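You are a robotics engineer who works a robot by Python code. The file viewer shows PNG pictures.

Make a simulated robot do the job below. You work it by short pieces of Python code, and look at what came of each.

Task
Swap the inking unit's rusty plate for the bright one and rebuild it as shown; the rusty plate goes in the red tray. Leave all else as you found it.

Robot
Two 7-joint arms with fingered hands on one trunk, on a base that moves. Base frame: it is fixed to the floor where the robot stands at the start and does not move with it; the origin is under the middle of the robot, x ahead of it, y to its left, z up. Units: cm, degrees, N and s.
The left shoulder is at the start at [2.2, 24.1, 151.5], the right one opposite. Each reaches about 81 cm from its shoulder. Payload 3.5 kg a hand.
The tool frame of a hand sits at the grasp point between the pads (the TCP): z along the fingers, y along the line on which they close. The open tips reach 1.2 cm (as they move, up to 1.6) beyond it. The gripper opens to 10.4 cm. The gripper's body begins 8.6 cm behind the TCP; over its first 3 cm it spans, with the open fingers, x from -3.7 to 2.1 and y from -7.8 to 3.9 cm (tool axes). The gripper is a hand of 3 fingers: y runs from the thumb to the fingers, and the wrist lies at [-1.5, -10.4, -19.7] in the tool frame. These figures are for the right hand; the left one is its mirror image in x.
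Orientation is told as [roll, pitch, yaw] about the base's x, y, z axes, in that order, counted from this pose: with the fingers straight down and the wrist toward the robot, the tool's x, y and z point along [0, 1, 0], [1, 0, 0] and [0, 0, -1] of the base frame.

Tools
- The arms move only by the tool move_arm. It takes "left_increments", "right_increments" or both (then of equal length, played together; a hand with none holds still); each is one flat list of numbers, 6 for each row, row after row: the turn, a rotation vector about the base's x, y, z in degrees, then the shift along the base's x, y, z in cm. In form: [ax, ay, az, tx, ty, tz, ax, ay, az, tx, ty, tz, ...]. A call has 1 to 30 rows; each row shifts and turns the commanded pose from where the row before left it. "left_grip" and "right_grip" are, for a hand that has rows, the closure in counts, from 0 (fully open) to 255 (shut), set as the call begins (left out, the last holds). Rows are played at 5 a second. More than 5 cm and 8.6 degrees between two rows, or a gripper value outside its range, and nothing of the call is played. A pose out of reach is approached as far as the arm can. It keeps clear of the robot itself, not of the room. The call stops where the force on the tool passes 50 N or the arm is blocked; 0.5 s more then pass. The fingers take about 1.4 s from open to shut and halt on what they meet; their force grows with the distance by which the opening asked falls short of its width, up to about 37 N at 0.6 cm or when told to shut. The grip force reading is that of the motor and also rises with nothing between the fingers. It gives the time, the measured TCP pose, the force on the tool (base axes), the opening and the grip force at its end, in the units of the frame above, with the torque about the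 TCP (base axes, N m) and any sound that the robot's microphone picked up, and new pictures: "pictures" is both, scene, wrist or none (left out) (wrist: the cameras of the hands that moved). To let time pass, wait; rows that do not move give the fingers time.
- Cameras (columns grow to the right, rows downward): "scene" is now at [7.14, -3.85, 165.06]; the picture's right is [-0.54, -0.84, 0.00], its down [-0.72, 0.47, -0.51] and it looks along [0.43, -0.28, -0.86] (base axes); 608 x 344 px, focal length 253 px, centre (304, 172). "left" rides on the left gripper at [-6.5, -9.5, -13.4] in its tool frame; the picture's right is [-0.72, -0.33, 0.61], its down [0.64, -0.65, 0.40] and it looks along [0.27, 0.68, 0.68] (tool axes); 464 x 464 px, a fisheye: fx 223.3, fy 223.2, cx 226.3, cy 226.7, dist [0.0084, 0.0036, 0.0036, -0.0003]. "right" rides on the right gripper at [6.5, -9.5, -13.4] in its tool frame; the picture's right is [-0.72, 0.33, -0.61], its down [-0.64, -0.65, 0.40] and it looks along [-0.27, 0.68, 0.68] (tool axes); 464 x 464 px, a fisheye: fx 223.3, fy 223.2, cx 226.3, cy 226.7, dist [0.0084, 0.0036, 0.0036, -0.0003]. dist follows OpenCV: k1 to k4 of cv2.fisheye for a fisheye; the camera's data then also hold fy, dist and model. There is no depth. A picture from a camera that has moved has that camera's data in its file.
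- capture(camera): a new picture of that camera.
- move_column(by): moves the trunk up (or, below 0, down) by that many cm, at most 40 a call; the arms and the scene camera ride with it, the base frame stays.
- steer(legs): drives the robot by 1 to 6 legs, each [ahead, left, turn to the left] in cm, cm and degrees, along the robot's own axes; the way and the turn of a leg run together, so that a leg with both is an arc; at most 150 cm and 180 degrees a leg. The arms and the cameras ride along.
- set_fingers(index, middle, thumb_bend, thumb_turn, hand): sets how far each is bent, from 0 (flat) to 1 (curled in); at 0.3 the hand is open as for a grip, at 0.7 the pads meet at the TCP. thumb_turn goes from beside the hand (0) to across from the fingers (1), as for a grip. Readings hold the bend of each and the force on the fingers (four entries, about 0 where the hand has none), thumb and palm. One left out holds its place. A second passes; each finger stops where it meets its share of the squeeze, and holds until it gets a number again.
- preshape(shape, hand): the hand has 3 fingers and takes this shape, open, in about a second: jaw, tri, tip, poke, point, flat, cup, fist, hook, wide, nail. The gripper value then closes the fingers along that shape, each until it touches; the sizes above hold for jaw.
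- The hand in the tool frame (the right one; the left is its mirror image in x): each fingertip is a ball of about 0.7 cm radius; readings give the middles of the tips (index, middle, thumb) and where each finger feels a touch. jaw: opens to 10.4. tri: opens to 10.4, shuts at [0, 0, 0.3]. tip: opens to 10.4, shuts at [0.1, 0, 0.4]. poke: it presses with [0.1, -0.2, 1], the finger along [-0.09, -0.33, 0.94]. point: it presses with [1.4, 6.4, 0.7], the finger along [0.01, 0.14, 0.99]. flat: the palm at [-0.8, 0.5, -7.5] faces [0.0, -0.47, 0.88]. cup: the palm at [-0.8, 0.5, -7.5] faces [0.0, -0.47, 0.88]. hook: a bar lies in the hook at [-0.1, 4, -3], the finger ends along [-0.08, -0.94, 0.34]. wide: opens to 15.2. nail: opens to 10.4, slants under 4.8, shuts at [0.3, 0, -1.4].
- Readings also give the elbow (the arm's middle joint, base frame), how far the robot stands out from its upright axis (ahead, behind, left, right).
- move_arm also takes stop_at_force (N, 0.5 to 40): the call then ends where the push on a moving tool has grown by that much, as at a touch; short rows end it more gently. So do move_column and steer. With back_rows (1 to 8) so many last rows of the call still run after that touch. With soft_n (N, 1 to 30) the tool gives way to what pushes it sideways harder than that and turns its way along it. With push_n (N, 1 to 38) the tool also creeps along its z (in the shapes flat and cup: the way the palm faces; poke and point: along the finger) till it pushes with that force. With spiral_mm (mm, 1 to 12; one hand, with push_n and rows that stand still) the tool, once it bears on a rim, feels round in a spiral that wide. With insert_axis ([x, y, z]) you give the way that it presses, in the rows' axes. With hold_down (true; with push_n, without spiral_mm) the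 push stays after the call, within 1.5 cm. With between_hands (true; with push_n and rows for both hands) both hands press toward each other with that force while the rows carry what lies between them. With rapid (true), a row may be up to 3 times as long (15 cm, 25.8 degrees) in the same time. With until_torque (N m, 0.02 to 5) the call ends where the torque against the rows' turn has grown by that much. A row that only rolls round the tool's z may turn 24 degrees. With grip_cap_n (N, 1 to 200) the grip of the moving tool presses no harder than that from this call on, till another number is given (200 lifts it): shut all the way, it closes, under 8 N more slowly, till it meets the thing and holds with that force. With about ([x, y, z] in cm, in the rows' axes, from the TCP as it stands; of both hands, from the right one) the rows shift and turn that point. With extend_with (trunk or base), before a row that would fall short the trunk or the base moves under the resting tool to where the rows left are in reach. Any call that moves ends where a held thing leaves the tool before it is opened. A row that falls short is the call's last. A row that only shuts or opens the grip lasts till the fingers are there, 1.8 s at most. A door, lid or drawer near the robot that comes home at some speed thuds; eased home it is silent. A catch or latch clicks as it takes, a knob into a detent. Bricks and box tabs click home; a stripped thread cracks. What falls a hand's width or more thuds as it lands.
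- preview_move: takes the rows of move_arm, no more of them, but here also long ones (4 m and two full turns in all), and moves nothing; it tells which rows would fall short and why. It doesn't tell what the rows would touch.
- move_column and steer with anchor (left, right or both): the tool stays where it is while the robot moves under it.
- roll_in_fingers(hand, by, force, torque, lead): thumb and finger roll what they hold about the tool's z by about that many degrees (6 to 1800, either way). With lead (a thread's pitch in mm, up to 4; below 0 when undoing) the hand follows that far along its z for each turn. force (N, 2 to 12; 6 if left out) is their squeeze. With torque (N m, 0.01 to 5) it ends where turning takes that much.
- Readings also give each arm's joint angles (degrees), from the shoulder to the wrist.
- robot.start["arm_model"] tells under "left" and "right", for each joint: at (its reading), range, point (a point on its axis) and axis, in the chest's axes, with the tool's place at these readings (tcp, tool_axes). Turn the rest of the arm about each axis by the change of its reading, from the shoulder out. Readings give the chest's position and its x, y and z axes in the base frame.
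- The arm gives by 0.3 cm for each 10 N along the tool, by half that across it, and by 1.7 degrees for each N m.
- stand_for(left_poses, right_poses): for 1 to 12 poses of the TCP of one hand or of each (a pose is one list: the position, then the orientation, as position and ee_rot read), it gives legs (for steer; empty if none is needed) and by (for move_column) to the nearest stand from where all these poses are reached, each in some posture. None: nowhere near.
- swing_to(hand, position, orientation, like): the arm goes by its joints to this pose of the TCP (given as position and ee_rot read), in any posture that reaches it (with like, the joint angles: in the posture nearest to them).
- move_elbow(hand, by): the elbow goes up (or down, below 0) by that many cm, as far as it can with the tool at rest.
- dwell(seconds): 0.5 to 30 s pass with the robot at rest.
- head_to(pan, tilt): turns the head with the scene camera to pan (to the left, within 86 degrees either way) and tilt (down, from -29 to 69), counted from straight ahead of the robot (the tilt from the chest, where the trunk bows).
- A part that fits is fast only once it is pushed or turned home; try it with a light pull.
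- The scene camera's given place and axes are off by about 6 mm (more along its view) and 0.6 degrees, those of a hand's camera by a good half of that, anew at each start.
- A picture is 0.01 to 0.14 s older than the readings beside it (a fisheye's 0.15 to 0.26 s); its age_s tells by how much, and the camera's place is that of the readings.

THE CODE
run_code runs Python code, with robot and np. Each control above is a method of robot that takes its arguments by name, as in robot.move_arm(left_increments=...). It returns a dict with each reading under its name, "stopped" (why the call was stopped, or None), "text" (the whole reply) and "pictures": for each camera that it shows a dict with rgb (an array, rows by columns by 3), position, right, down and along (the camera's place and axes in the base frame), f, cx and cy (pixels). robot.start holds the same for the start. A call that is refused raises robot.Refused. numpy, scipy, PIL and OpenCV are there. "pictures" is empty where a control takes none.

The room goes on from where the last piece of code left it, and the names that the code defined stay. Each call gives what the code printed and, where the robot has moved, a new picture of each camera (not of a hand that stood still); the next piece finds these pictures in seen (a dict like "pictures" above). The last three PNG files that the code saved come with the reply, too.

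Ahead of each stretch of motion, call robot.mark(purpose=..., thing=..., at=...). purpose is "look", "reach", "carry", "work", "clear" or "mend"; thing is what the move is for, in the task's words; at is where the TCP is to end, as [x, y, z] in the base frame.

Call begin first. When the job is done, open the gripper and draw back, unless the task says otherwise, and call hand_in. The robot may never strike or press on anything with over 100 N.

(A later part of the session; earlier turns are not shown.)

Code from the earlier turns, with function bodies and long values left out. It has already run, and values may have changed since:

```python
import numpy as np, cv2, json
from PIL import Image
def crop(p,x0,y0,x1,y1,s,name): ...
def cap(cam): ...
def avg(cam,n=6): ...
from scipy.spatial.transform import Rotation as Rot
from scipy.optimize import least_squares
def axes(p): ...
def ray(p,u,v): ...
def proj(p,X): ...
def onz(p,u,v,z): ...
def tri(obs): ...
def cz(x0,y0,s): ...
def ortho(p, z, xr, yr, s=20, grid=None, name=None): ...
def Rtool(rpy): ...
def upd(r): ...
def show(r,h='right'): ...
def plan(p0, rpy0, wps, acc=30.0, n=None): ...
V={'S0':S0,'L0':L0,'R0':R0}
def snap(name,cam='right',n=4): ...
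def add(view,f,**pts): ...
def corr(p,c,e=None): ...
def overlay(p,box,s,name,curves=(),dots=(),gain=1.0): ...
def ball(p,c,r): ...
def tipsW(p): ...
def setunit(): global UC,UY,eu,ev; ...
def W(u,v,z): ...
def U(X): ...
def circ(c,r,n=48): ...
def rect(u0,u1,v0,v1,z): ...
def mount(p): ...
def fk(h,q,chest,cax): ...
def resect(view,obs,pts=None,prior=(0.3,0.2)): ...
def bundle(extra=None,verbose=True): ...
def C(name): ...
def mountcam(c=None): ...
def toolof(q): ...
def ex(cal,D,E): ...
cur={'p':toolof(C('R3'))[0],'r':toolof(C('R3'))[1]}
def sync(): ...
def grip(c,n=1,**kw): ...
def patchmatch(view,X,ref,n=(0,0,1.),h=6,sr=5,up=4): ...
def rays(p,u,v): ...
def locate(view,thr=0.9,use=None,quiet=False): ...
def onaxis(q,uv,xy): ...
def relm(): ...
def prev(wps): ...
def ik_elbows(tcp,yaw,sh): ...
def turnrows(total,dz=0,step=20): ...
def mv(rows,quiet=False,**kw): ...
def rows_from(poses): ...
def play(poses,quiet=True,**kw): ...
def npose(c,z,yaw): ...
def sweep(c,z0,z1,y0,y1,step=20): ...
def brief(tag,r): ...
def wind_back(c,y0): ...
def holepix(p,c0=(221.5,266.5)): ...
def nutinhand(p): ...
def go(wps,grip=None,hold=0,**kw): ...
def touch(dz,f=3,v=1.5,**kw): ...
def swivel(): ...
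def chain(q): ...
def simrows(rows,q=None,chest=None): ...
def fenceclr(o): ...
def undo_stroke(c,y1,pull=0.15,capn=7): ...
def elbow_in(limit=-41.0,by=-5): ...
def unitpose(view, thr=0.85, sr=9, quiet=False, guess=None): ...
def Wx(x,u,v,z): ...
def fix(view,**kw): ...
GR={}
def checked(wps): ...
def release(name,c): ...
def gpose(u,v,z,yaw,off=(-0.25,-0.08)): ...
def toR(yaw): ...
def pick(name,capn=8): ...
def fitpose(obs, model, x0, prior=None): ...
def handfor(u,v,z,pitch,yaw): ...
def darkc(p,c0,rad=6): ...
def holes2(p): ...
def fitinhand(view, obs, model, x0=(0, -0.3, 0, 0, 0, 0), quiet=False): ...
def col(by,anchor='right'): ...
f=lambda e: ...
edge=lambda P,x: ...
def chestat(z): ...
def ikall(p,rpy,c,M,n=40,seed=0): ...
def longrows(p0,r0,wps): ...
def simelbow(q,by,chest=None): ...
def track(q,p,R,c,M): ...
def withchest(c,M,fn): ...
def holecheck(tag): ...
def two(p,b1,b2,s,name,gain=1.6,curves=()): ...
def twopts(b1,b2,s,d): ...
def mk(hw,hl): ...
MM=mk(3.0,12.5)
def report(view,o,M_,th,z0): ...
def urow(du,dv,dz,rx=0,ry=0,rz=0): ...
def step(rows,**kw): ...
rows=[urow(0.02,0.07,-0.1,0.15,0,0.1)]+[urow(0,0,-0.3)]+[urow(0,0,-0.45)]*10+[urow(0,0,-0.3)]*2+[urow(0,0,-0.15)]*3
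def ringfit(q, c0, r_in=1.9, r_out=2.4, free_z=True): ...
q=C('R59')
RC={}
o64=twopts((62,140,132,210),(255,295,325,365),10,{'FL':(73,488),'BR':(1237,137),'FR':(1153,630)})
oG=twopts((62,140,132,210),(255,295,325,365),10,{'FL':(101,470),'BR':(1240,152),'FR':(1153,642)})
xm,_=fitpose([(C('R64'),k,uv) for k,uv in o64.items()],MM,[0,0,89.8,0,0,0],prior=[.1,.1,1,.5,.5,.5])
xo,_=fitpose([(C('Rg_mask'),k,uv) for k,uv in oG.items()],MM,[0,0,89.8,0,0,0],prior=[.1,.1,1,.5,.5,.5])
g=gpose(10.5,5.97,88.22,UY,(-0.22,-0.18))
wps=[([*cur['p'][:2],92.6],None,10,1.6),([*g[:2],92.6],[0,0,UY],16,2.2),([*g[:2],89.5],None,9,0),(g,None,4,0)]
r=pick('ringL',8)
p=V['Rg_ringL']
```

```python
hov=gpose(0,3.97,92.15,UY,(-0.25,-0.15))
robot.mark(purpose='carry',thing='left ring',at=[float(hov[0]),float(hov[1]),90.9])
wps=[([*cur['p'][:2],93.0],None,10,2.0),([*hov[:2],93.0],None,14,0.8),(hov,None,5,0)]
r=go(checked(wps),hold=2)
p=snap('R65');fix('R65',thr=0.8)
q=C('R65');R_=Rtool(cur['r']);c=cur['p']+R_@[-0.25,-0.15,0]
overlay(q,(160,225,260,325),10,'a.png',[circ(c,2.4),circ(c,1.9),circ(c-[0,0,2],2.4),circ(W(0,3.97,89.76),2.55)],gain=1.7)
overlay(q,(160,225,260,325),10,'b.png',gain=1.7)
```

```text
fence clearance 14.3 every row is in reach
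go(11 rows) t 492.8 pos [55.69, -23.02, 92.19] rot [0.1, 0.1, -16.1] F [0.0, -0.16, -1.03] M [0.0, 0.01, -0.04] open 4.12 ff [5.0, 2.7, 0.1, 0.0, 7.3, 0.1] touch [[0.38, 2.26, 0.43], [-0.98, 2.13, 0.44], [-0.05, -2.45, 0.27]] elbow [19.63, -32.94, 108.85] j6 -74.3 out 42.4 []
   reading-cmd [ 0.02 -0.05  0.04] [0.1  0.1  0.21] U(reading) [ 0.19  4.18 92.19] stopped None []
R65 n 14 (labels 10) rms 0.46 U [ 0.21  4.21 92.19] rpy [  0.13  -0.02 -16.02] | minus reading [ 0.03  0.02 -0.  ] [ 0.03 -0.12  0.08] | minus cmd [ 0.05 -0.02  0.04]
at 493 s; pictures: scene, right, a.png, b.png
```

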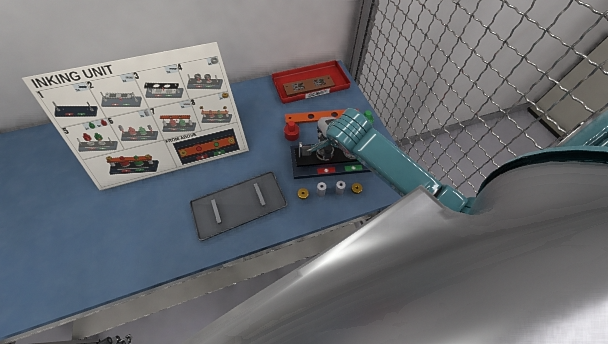

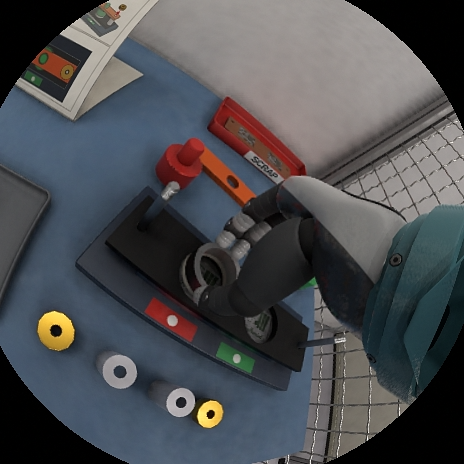

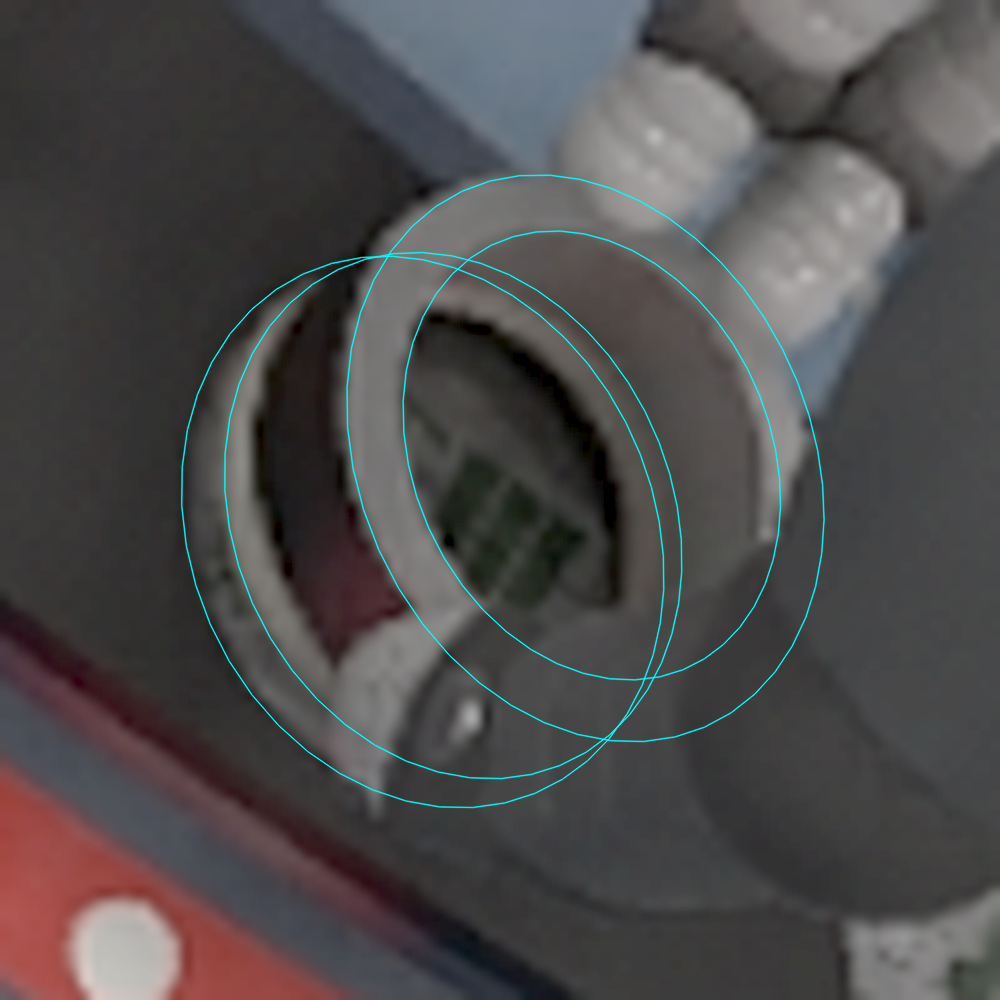

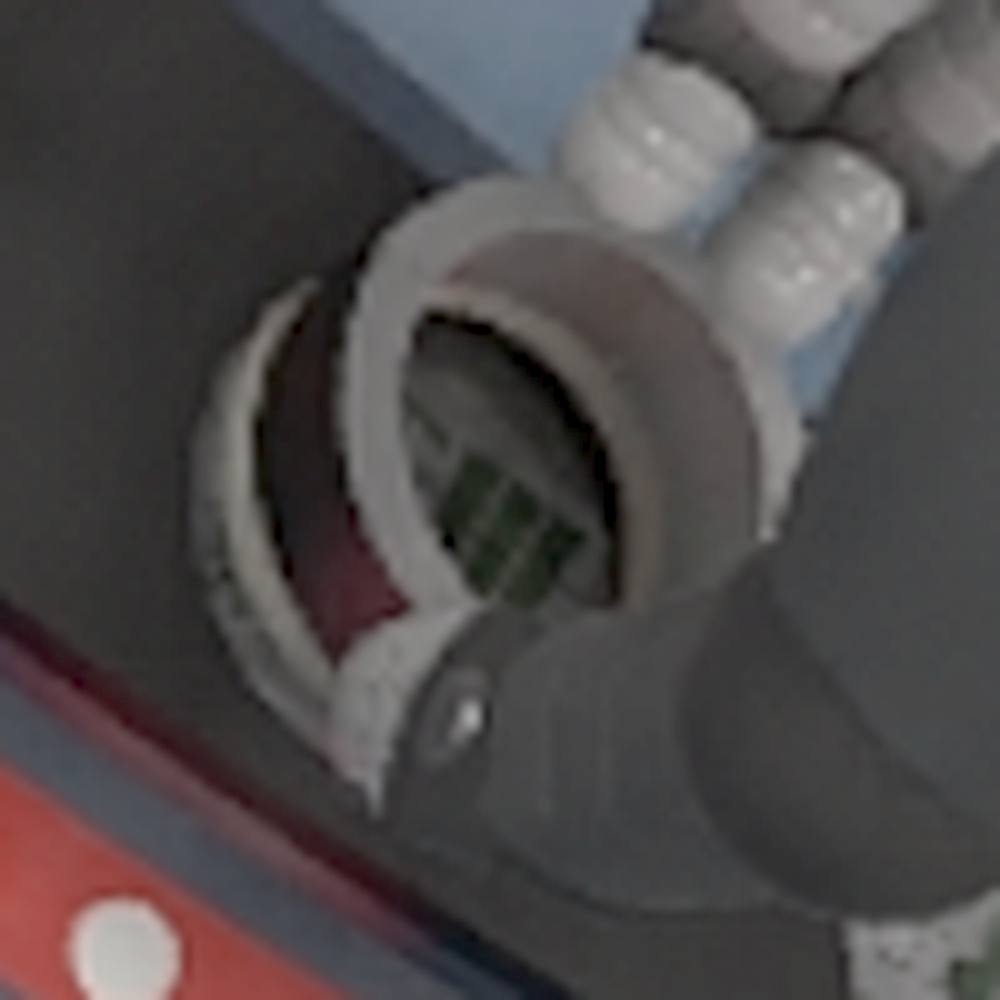

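```python
def cylfit(q,sets,x0,prior=(1,1,1,3,3)):
    # sets: (pts px, radius, dz below top); x = centre of top (base), tilt about x,y
    def f(x):
        Rr=Rot.from_euler('xy',x[3:5],degrees=True);n=Rr.apply([0,0,1]);res=[]
        for pts,r_,dz in sets:
            c=x[:3]-n*dz;cv_=proj(q,c+Rr.apply(circ([0,0,0],r_,360)))
            for p_ in pts:
                d=np.linalg.norm(cv_-p_,axis=1);i=d[:-1].argmin();tg=cv_[i+1]-cv_[i];tg/=np.linalg.norm(tg);e=p_-cv_[i];res.append((e[0]*tg[1]-e[1]*tg[0])/0.3)
        return np.r_[res,(x-x0)/np.array(prior)]
    s=least_squares(f,np.array(x0,float),diff_step=1e-5,x_scale=[1,1,1,10,10]);n=Rot.from_euler('xy',s.x[3:5],degrees=True).apply([0,0,1])
    print('top U',U(s.x[:3]),'tilt',s.x[3:],'rms px',round(float(np.sqrt(np.mean(s.fun[:-5]**2))*0.3),2),'sd',np.sqrt(np.diag(np.linalg.inv(s.jac.T@s.jac))));return s.x,n
zz=cz(160,225,10);PX=lambda l,z_=None:[np.array((z_ or zz)(*a)) for a in l]
to=PX([(480,176),(400,222),(350,320),(337,410),(350,500),(385,575),(808,440)]);ti=PX([(530,230),(450,272),(403,390),(420,500),(460,575),(680,280),(745,370),(762,480)])
bo=PX([(315,277),(262,315),(228,400),(224,470),(248,570),(300,675)]);bi=PX([(440,310),(520,333),(585,400),(620,500),(618,590)])
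for h in (1.9,2.0):
    x,n=cylfit(q,[(to,2.4,0),(ti,1.9,0),(bo,2.4,h),(bi,1.9,h)],np.r_[c,0,0]);print('   bottom',U(x[:3]-n*h),'in tool',R_.T@(x[:3]-cur['p']))
for rr in (2.5,2.55):
    cylfit(q,[(PX([(215,370),(193,470),(205,590),(255,690),(320,755)]),rr,0)],np.r_[W(0,3.97,89.76),0,0],prior=(1,1,0.01,0.01,0.01))
overlay(C('R64'),(140,200,220,285),11,'a.png',[circ(W(0,3.96,89.76),2.5)],gain=2)
overlay(C('R60'),(140,200,220,285),11,'b.png',gain=1.5)
```

```text
top U [ 0.11  4.   92.08] tilt [1.18 1.02] rms px 0.53 sd [0.04 0.03 0.06 0.32 0.38]
   bottom [ 0.07  4.03 90.19] in tool [-0.21 -0.1   0.1 ]
top U [ 0.25  3.94 91.92] tilt [0.23 0.23] rms px 0.48 sd [0.04 0.03 0.06 0.31 0.38]
   bottom [ 0.24  3.95 89.92] in tool [-0.27  0.04  0.27]
top U [-0.    3.93 89.76] tilt [ 0. -0.] rms px 0.17 sd [0.02 0.02 0.01 0.01 0.01]
top U [ 0.04  3.89 89.76] tilt [ 0. -0.] rms px 0.14 sd [0.02 0.02 0.01 0.01 0.01]
at 493 s; pictures: a.png, b.png
```

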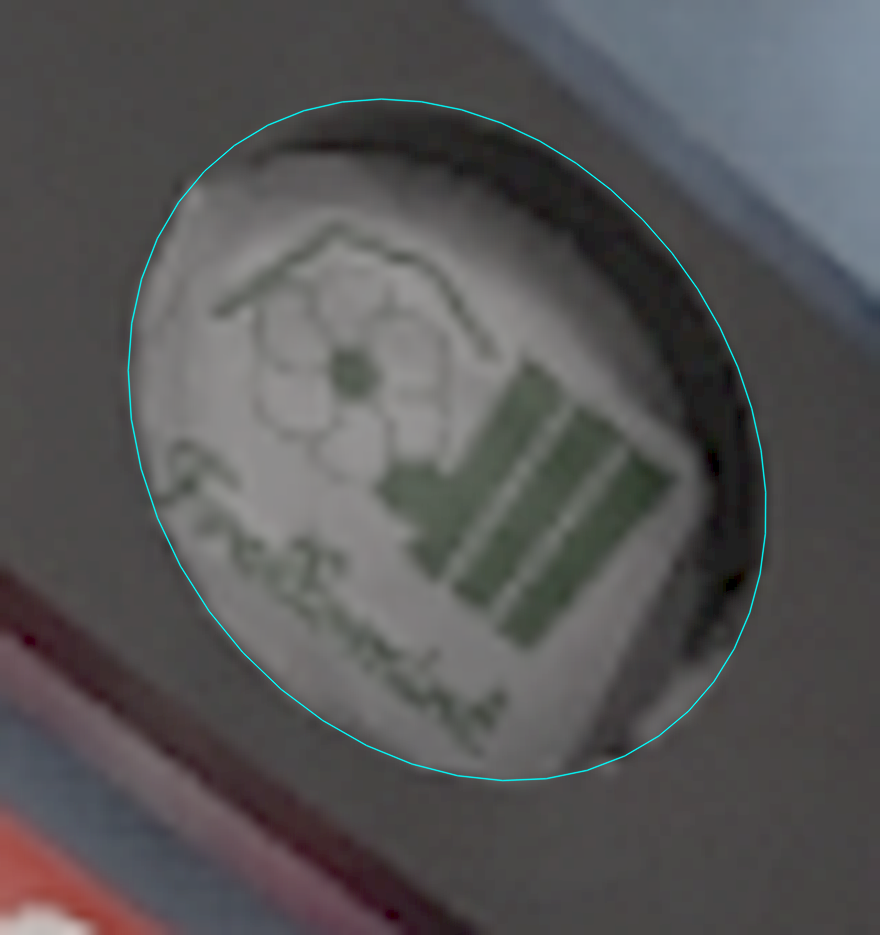

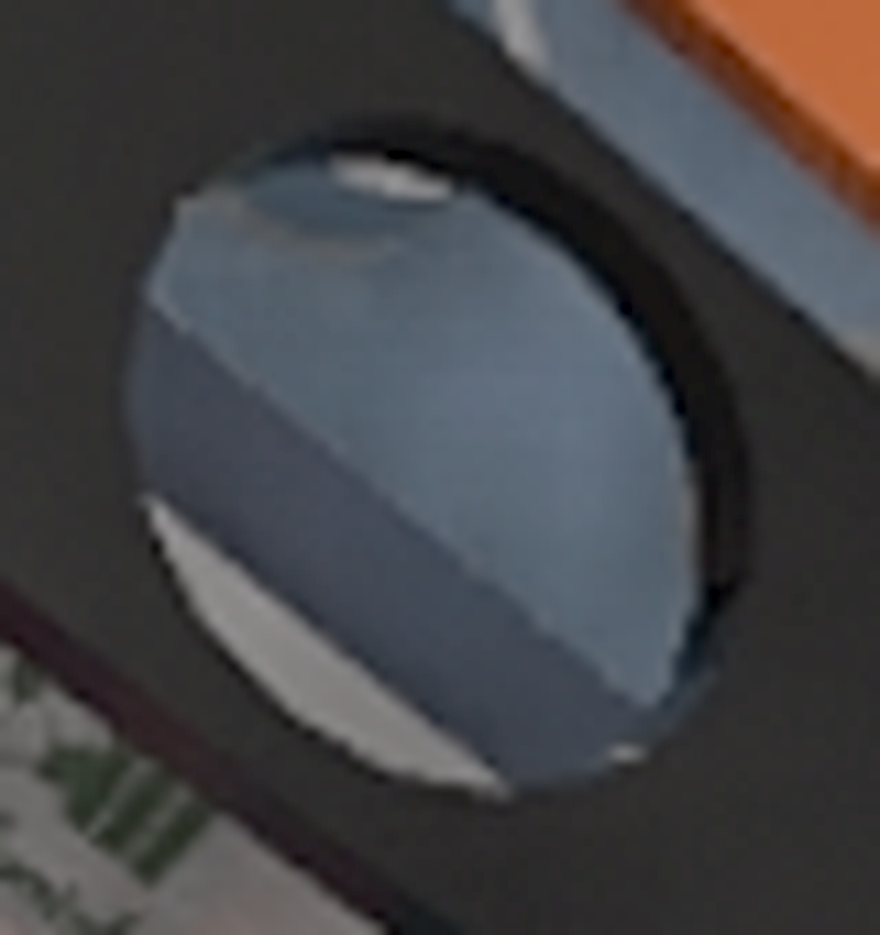

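```python
rows=[urow(-0.06,-0.07,-0.1)]+[urow(0,0,-0.2)]*6+[urow(0,0,-0.08)]
r=step(rows,stop_at_force=3)
p=snap('R66');fix('R66',thr=0.8);q=C('R66')
overlay(q,(160,225,260,325),10,'a.png',[circ(W(0,3.95,89.76),2.5),circ(W(0,3.95,90.8),2.4)],gain=1.7)
```

```text
step t 494.3 pos [55.63, -23.08, 91.99] rot [0.2, -0.1, -16.1] F [0.4, -0.3, 0.4] M [-0.02, -0.09, 0.03] open 4.11 ff [5.2, 2.8, 0.0, 0.0, 7.2, 0.0] touch [[0.37, 2.08, 0.42], [-0.97, 2.21, 0.32], [-0.1, -2.4, 0.28]] elbow [19.75, -32.85, 108.65] j6 -73.7 out 42.3 []
   stopped stopped in row 5 (right hand): the force on the tool changed by as much as was asked; the commanded pose now lies on the row's line, as far along as the tool got [('stopped in row 5 (right hand)', "the force on the tool changed by as much as was asked; the commanded pose now lies on the row's line, as far along as the tool got")]
R66 n 13 (labels 10) rms 0.59 U [ 0.18  4.18 91.83] rpy [  0.19  -0.08 -15.97] | minus reading [ 0.05  0.06 -0.16] [-0.01  0.02  0.13] | minus cmd [ 0.05  0.06 -0.16]
at 494 s; pictures: scene, a.png
```

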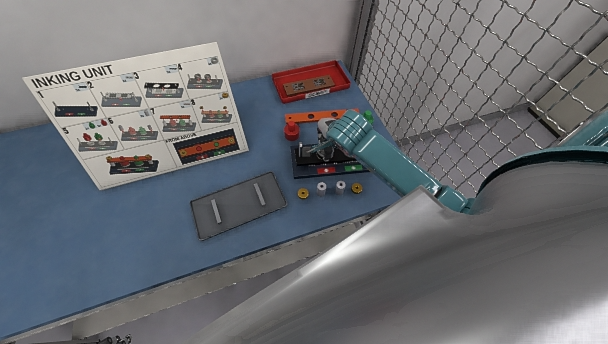

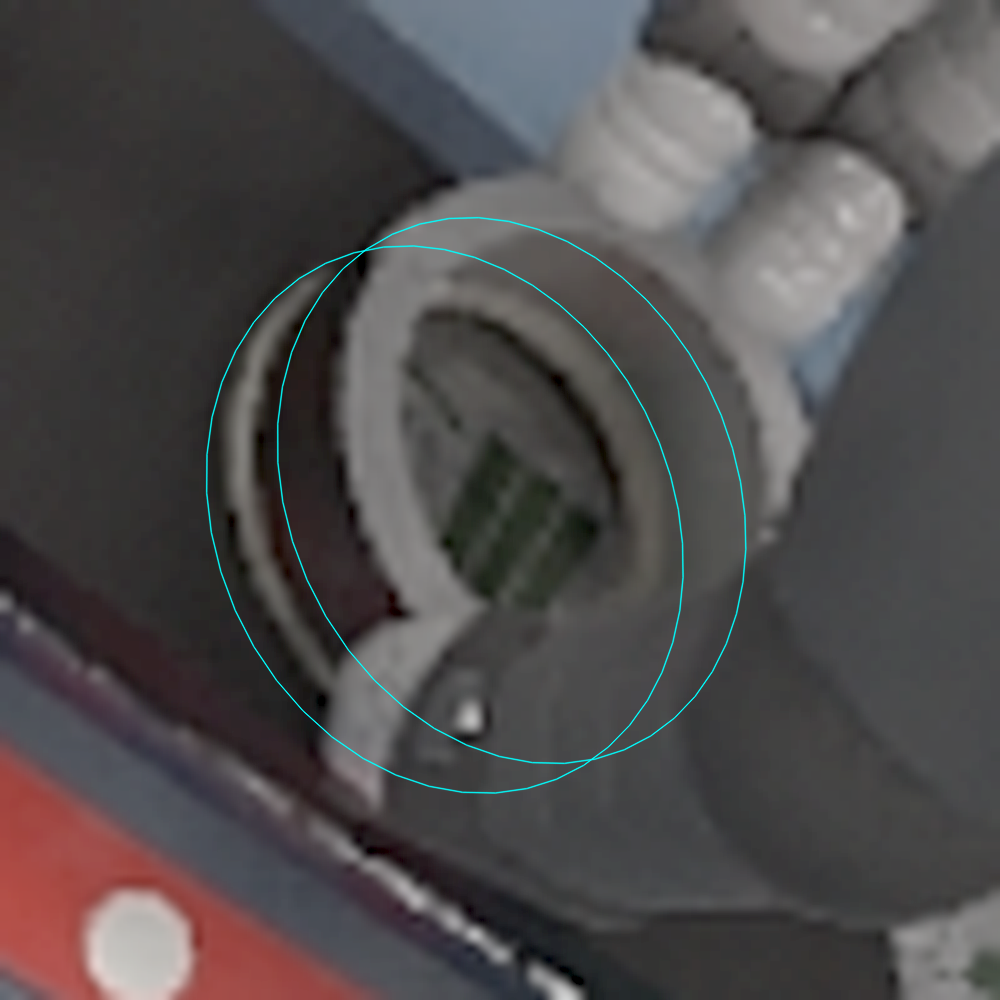

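```python
rows=[urow(-0.15,0.0,0.06)]+[urow(0,0,-0.1)]+[urow(0,0,-0.17)]*5+[urow(0,0,-0.08)]
r=step(rows,stop_at_force=3)
p=snap('R67');fix('R67',thr=0.8);q=C('R67')
overlay(q,(160,225,260,325),10,'a.png',[circ(W(0,3.95,89.76),2.5),circ(W(0,3.95,90.8),2.4)],gain=1.7)
```

```text
step t 496.7 pos [55.54, -22.95, 91.04] rot [0.1, 0.0, -16.1] F [0.2, -0.6, 1.4] M [0.01, 0.0, 0.0] open 4.04 ff [5.0, 2.7, 0.0, 0.0, 7.2, 0.1] touch [[0.39, 2.16, 0.39], [-1.01, 2.06, 0.35], [-0.15, -2.38, 0.3]] elbow [19.24, -32.89, 108.66] j6 -72.2 out 42.1 []
   stopped stopped in row 8 (right hand): the force on the tool changed by as much as was asked; the commanded pose now lies on the row's line, as far along as the tool got [('stopped in row 8 (right hand)', "the force on the tool changed by as much as was asked; the commanded pose now lies on the row's line, as far along as the tool got")]
R67 n 13 (labels 10) rms 0.56 U [-0.04  4.15 91.02] rpy [  0.17  -0.05 -15.97] | minus reading [-0.07 -0.04 -0.02] [ 0.07 -0.05  0.13] | minus cmd [-0.07 -0.04 -0.02]
at 497 s; pictures: scene, right, a.png
```

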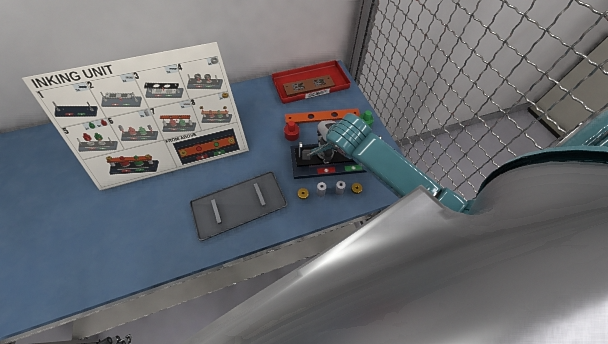

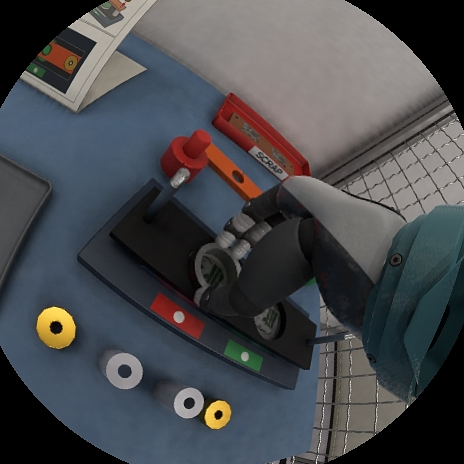

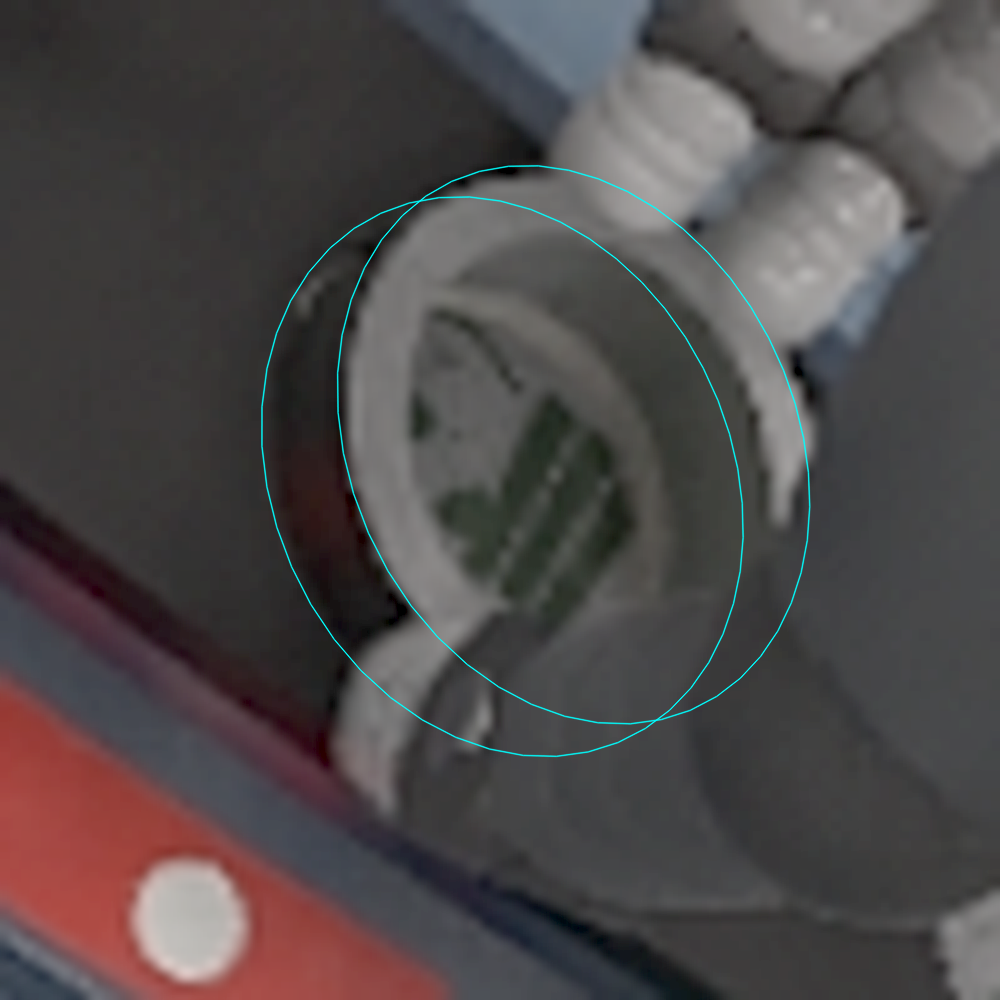

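```python
o_,d_=ray(C('R59'),*proj(C('R59'),RC['R']));cR=o_+d_*(88.1-o_[2])/d_[2];print(U(cR))
c2,sc=ringfit(C('Rg_ringL'),cR,free_z=False);print(U(c2),sc)
robot.mark(purpose='clear',thing='left ring',at=[float(c) for c in cur['p']])
release('ringL2',98)
uR=U(cR);g=gpose(uR[0],uR[1],88.2,UY,(-0.22,-0.05))
robot.mark(purpose='reach',thing='right ring',at=[float(c) for c in g])
wps=[([*cur['p'][:2],93.4],None,10,1.4),([*g[:2],93.0],[0,0,UY],16,2.2),([*g[:2],89.5],None,9,0),(g,None,4,0)]
r=go(checked(wps),hold=1)
assert abs(r['right_contact_force'][2])<3
r=pick('ringR2',8)
assert 3.7<r['right_opening']<4.5
hov=gpose(0,-4.05,92.3,UY,(-0.22,-0.0))
robot.mark(purpose='carry',thing='right ring',at=[float(hov[0]),float(hov[1]),91.0])
wps=[([*cur['p'][:2],93.1],None,10,2.0),([*hov[:2],93.1],None,14,0.8),(hov,None,5,0)]
r=go(checked(wps),hold=2)
p=snap('R68');fix('R68',thr=0.8)
q=C('R68');R_=Rtool(cur['r']);c=cur['p']+R_@[-0.22,0,0.22]
overlay(q,(160,225,260,325),10,'a.png',[circ(c,2.4),circ(c,1.9),circ(c-[0,0,2],2.4),circ(W(0,-4.05,89.76),2.5)],gain=1.7)
overlay(q,(160,225,260,325),10,'b.png',gain=1.7)
```

```text
[10.4  -3.42 88.1 ]
[10.48 -3.26 88.1 ] 70.41126407841804
released ringL2 6.38 [-0.06, -0.18, 0.35] []
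fence clearance 10.9 every row is in reach
go(12 rows) t 500.6 pos [63.51, -32.85, 88.24] rot [0.1, 0.0, -16.5] F [0.9, -0.2, 0.0] M [-0.01, 0.04, -0.01] open 6.37 ff [0.0, 0.0, 0.0, 0.0, 0.0, 0.0] touch None elbow [25.49, -34.98, 110.78] j6 -57.0 out 48.2 []
   reading-cmd [0.04 0.14 0.04] [ 0.1   0.   -0.19] U(reading) [10.45 -3.06 88.24] stopped None []
grip ringR2 t 502.4 pos [63.5, -32.85, 88.24] rot [0.1, -0.1, -16.5] F [-0.09, -0.14, -0.07] M [0.0, -0.03, 0.0] open 3.9 ff [4.6, 2.9, 0.0, 0.0, 7.1, 0.0] touch [[0.45, 2.14, 0.4], [-1.02, 2.14, 0.37], [-0.16, -2.42, 0.28]] elbow [25.49, -34.98, 110.78] j6 -57.0 out 47.8 []
   tips [[0.57, 2.61, 0.39], [-1.13, 2.52, 0.43], [0.01, -3.02, 0.31]]
fence clearance 9.3 every row is in reach
go(11 rows) t 504.7 pos [53.28, -30.56, 92.33] rot [0.1, -0.1, -16.5] F [0.07, 0.32, -1.0] M [0.02, 0.0, 0.0] open 3.84 ff [4.5, 2.8, 0.0, 0.0, 7.2, 0.0] touch [[0.5, 2.11, 0.44], [-0.98, 2.08, 0.44], [-0.11, -2.45, 0.31]] elbow [16.06, -37.4, 110.68] j6 -68.0 out 46.1 []
   reading-cmd [0.02 0.1  0.03] [ 0.1  -0.1  -0.19] U(reading) [-0.01 -3.73 92.33] stopped None []
R68 n 10 (labels 10) rms 0.65 U [-0.01 -3.7  92.38] rpy [  0.18   0.   -16.46] | minus reading [0.   0.03 0.05] [0.08 0.1  0.04] | minus cmd [0.02 0.12 0.08]
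at 505 s; pictures: scene, right, a.png, b.png
```

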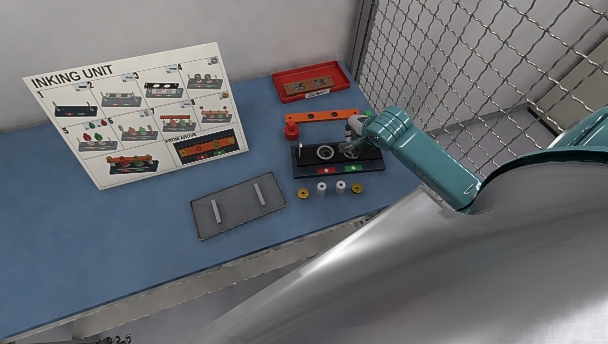

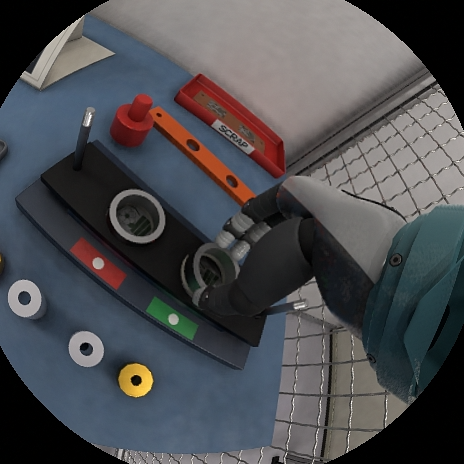

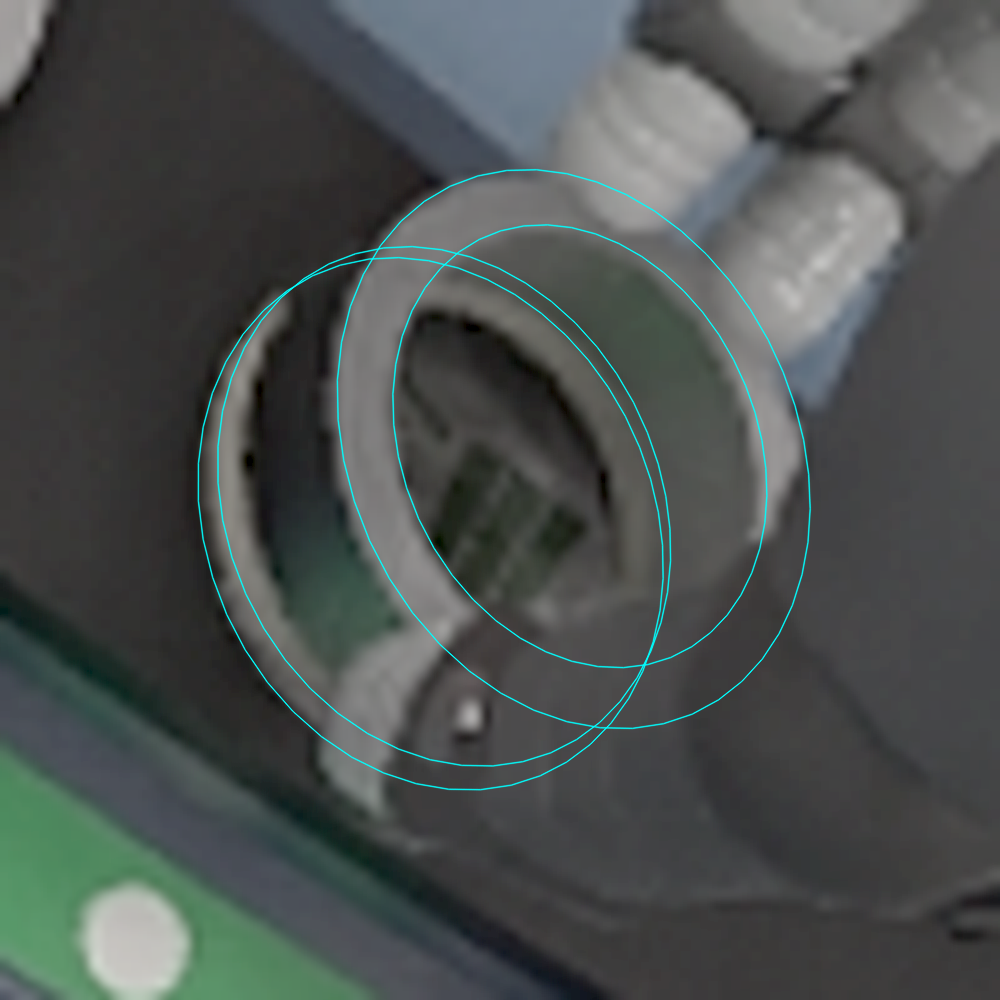

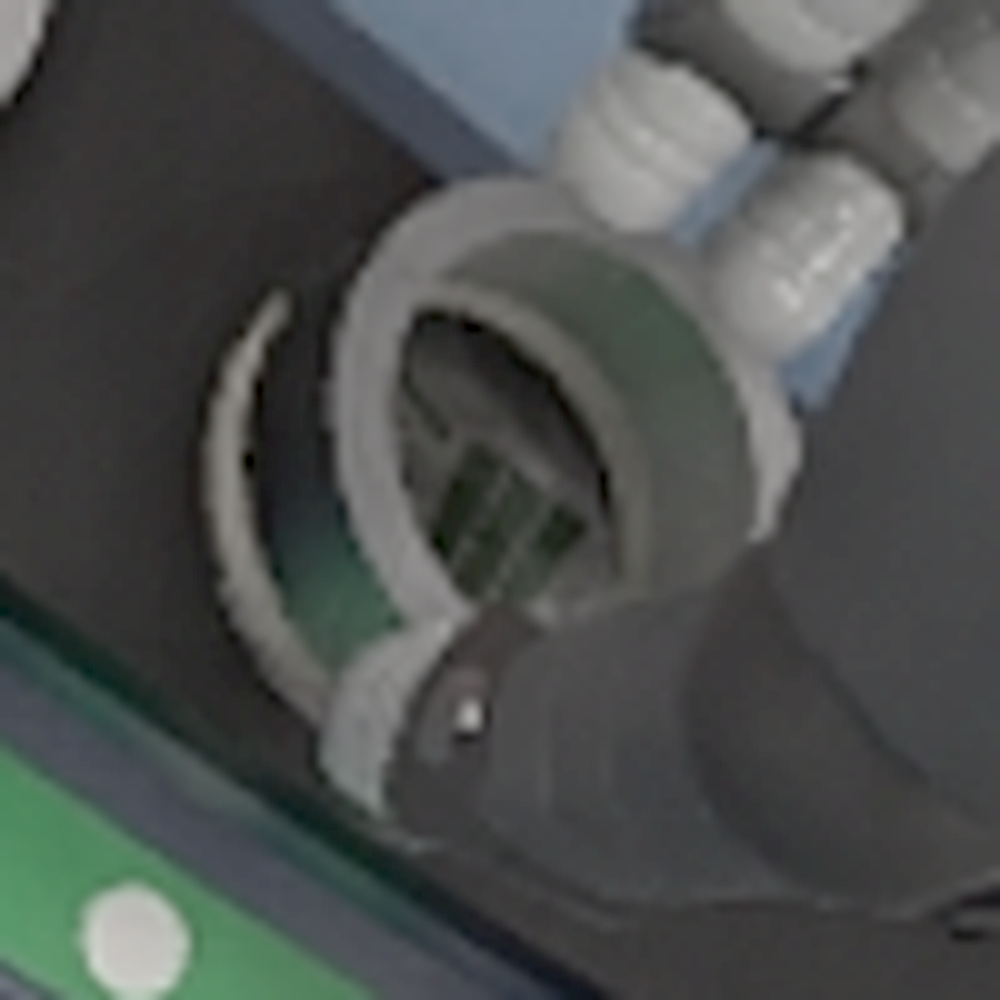

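```python
rows=[urow(0.0,-0.19,-0.1)]+[urow(0,0,-0.15)]+[urow(0,0,-0.2)]*5+[urow(0,0,-0.1)]*2
r=step(rows,stop_at_force=3)
p=snap('R69');fix('R69',thr=0.8);q=C('R69')
overlay(q,(160,225,260,325),10,'a.png',[circ(W(0,-4.05,89.76),2.5),circ(W(0,-4.05,90.8),2.4)],gain=1.7)
c,sc=ringfit(q,W(0,3.95,90.8));print('left ring',U(c),sc)
```

```text
step t 507.2 pos [53.28, -30.69, 91.1] rot [0.1, 0.0, -16.5] F [-0.1, -0.6, 1.1] M [-0.01, -0.01, 0.01] open 3.84 ff [4.6, 2.8, 0.0, 0.0, 7.3, 0.0] touch [[0.46, 2.11, 0.35], [-1.02, 1.98, 0.47], [-0.16, -2.47, 0.27]] elbow [15.82, -37.09, 110.73] j6 -65.5 out 45.8 []
   stopped stopped in row 9 (right hand): the force on the tool changed by as much as was asked; the commanded pose now lies on the row's line, as far along as the tool got [('stopped in row 9 (right hand)', "the force on the tool changed by as much as was asked; the commanded pose now lies on the row's line, as far along as the tool got")]
R69 n 10 (labels 10) rms 0.6 U [-0.02 -3.92 91.07] rpy [  0.16  -0.01 -16.46] | minus reading [-0.06 -0.05 -0.03] [ 0.06 -0.01  0.04] | minus cmd [-0.06 -0.05 -0.03]
left ring [ 0.    3.87 90.74] 117.32390972664274
at 507 s; pictures: scene, right, a.png
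```

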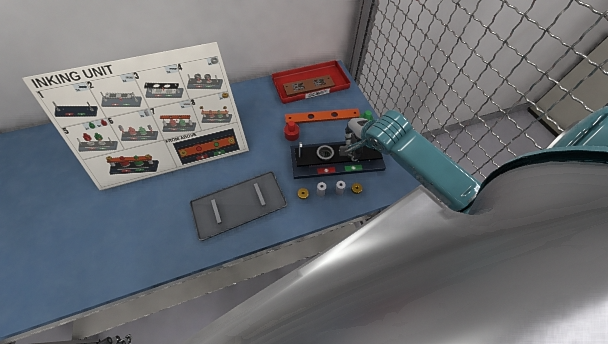

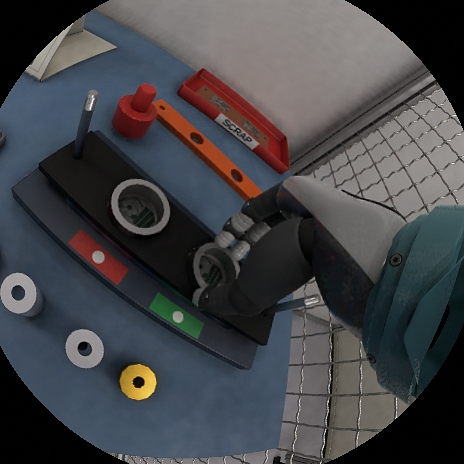

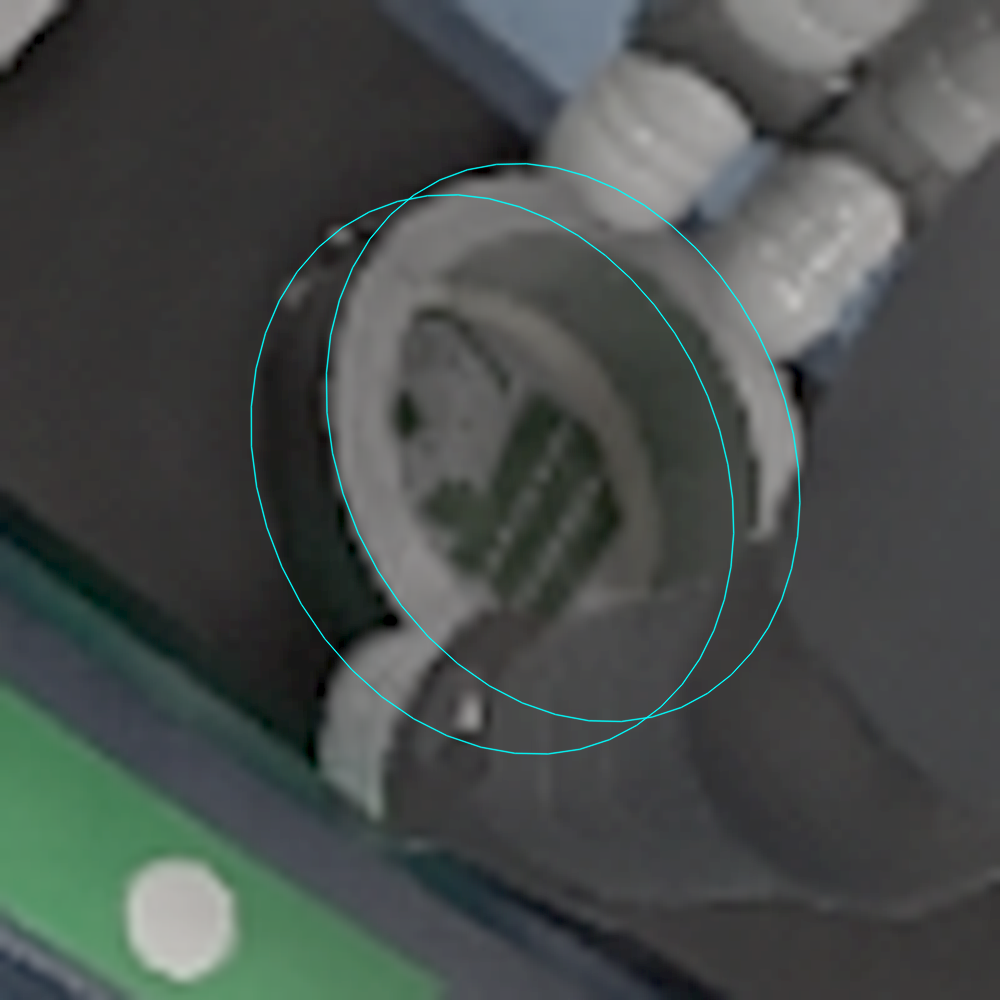

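```python
robot.mark(purpose='clear',thing='right ring',at=[float(c) for c in cur['p']])
release('ringR2',98)
p=snap('R70');fix('R70',thr=0.8)
def inker(c,ztop):
    return [circ([c[0],c[1],ztop],1.05),circ([c[0],c[1],ztop-3.0],2.4),circ([c[0],c[1],ztop-5.6],2.4)]
cr=W(10.45,12.47,0);cg=W(10.45,-9.5,0)
a=overlay(C('R59'),(0,200,100,300),6,None,inker(cr,92.35));b=overlay(C('R59'),(240,330,340,430),6,None,inker(cg,92.35))
c_=overlay(C('Rg_ringL'),(110,165,210,265),6,None,inker(cr,92.35));d_=overlay(C('Rg_ringR2'),(220,270,320,370),6,None,inker(cg,92.35))
Image.fromarray(np.vstack([np.hstack([a,b]),np.hstack([c_,d_])])).save('a.png')
Image.fromarray(np.hstack([overlay(C(k),(150,220,260,330),5,None,gain=1.4) for k in ('Rg_red','R29','Rp_red')])).save('b.png')
for k in ('Rg_red','R29','Rg_grn','R32'): locate(k,thr=0.8)
print(GR['red']['r']['right_fingertips'],GR['red']['r']['right_touch'],GR['grn']['r']['right_fingertips'],GR['grn']['r']['right_touch'])
```

```text
released ringR2 6.62 [0.45, 0.05, 0.19] []
R70 n 10 (labels 10) rms 1.46 U [-0.03 -3.92 91.07] rpy [  0.13  -0.01 -16.41] | minus reading [-0.07 -0.04  0.01] [ 0.03 -0.01  0.09] | minus cmd [-0.01  0.   -0.01]
Rg_red n 14 (labels 10) rms 0.42 U [ 0.21  4.16 95.09] rpy [  0.09   0.2  -16.33] | minus reading [-0.05 -0.06 -0.02] [-0.11  0.1   0.07] | minus cmd [2.5  7.68 4.02]
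R29 n 18 (labels 10) rms 0.29 U [ 0.19  4.19 99.11] rpy [  0.13   0.24 -16.29] | minus reading [-0.09 -0.02 -0.18] [0.03 0.14 0.11] | minus cmd [2.49 7.72 8.05]
Rg_grn n 10 (labels 10) rms 0.54 U [-0.05 -3.66 95.18] rpy [  0.05   0.13 -16.3 ] | minus reading [-0.07 -0.09  0.12] [-0.15  0.03  0.1 ] | minus cmd [0.06 0.25 4.11]
R32 too few landmarks ['gBL', 'gBR']
[[0.65, 1.22, 0.56], [-1.15, 1.0, 0.42], [0.0, -2.08, 0.18]] [[0.41, 0.69, 0.46], [-0.74, 0.68, 0.39], [-0.07, -1.35, 0.26]] [[0.65, 1.08, 0.51], [-1.08, 1.34, 0.36], [0.02, -1.77, 0.32]] [[0.21, 0.67, 0.33], [-0.87, 0.79, 0.35], [-0.1, -1.27, 0.33]]
at 508 s; pictures: scene, right, a.png, b.png
```

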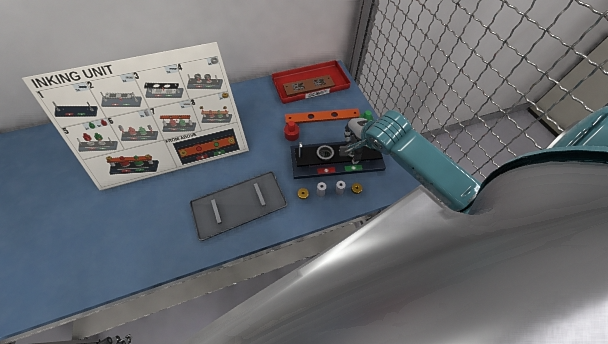

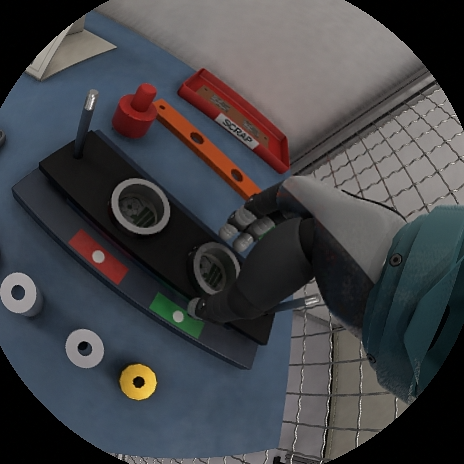

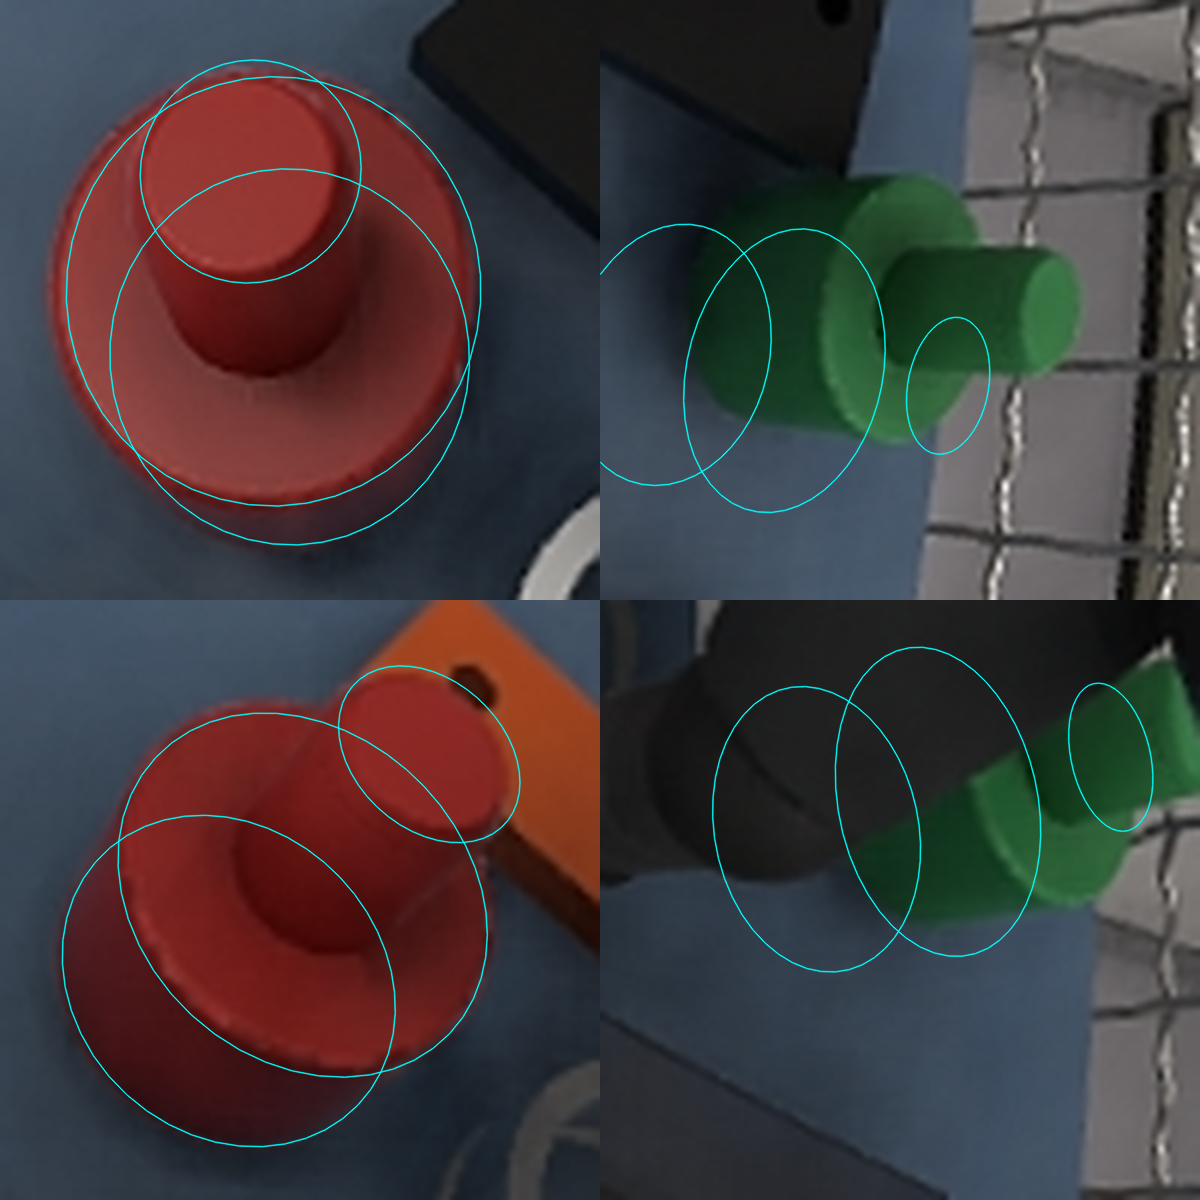

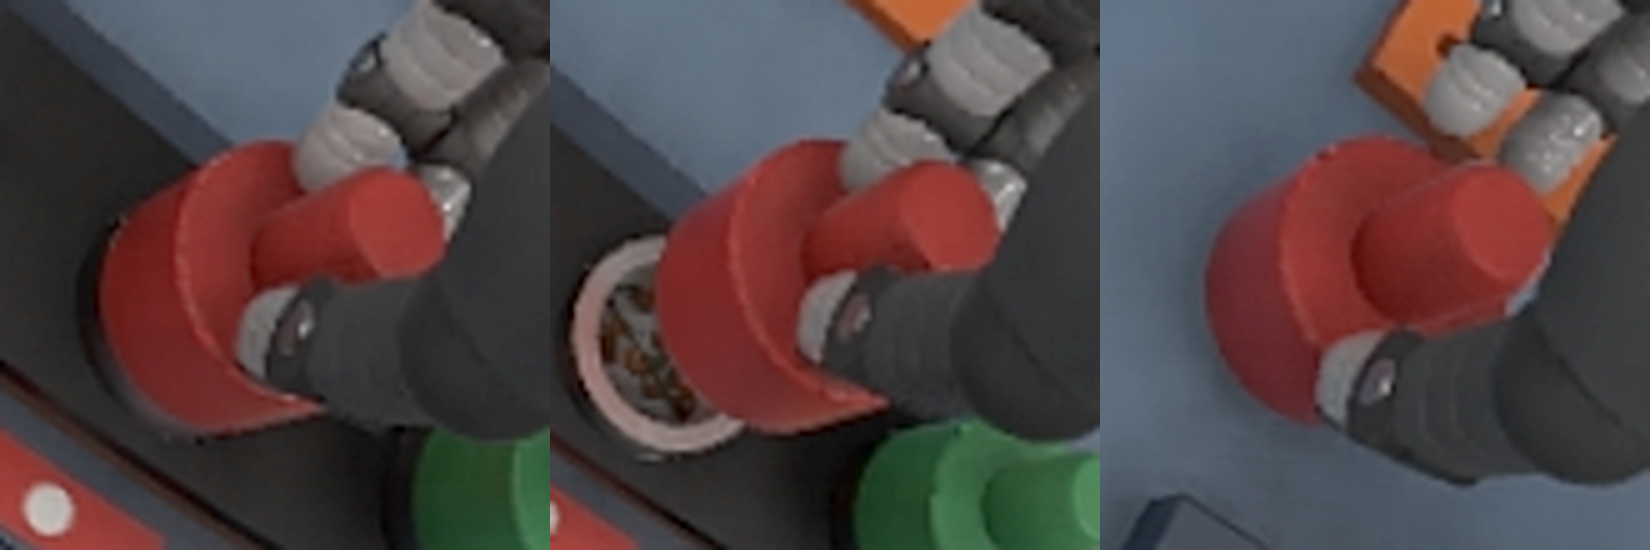

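```python
def greenmask(p):
    a=p['rgb'].astype(float);return (a[...,1]>a[...,0]*1.45)&(a[...,1]>a[...,2]*1.25)&(a[...,1]>35)
ims=[]
for k in ('Rp_grn','R33','Rg_ringG','Rp_ringG','R36','Rp_ringR','R41','Rp_mask','R42','R59','Rg_ringL','Rg_mask2'):
    q=C(k);c=proj(q,W(10.5,-10.5,89.5)).round().astype(int);im=overlay(q,(c[0]-55,c[1]-55,c[0]+55,c[1]+55),3.5,None,inker(cg,92.35),gain=1.3).copy()
    cv2.putText(im,k,(5,20),0,0.7,(255,255,0),2);ims.append(im)
Image.fromarray(np.vstack([np.hstack(ims[i:i+4]) for i in (0,4,8)])).save('a.png')
X,res=tri([(C('R59'),cz(240,330,6)(1052-600,310)),(C('Rg_ringR2'),cz(220,270,6)(1195-600,725-600))]);print(U(X),res)
print(U(onz(C('R59'),*cz(240,330,6)(1052-600,310),92.35)))
```

```text
[ 12.12 -11.5   92.48] [array([-1.1, -0. ]), array([ 1.1, -0.1])]
[ 12.21 -11.91  92.35]
at 508 s; pictures: a.png
```

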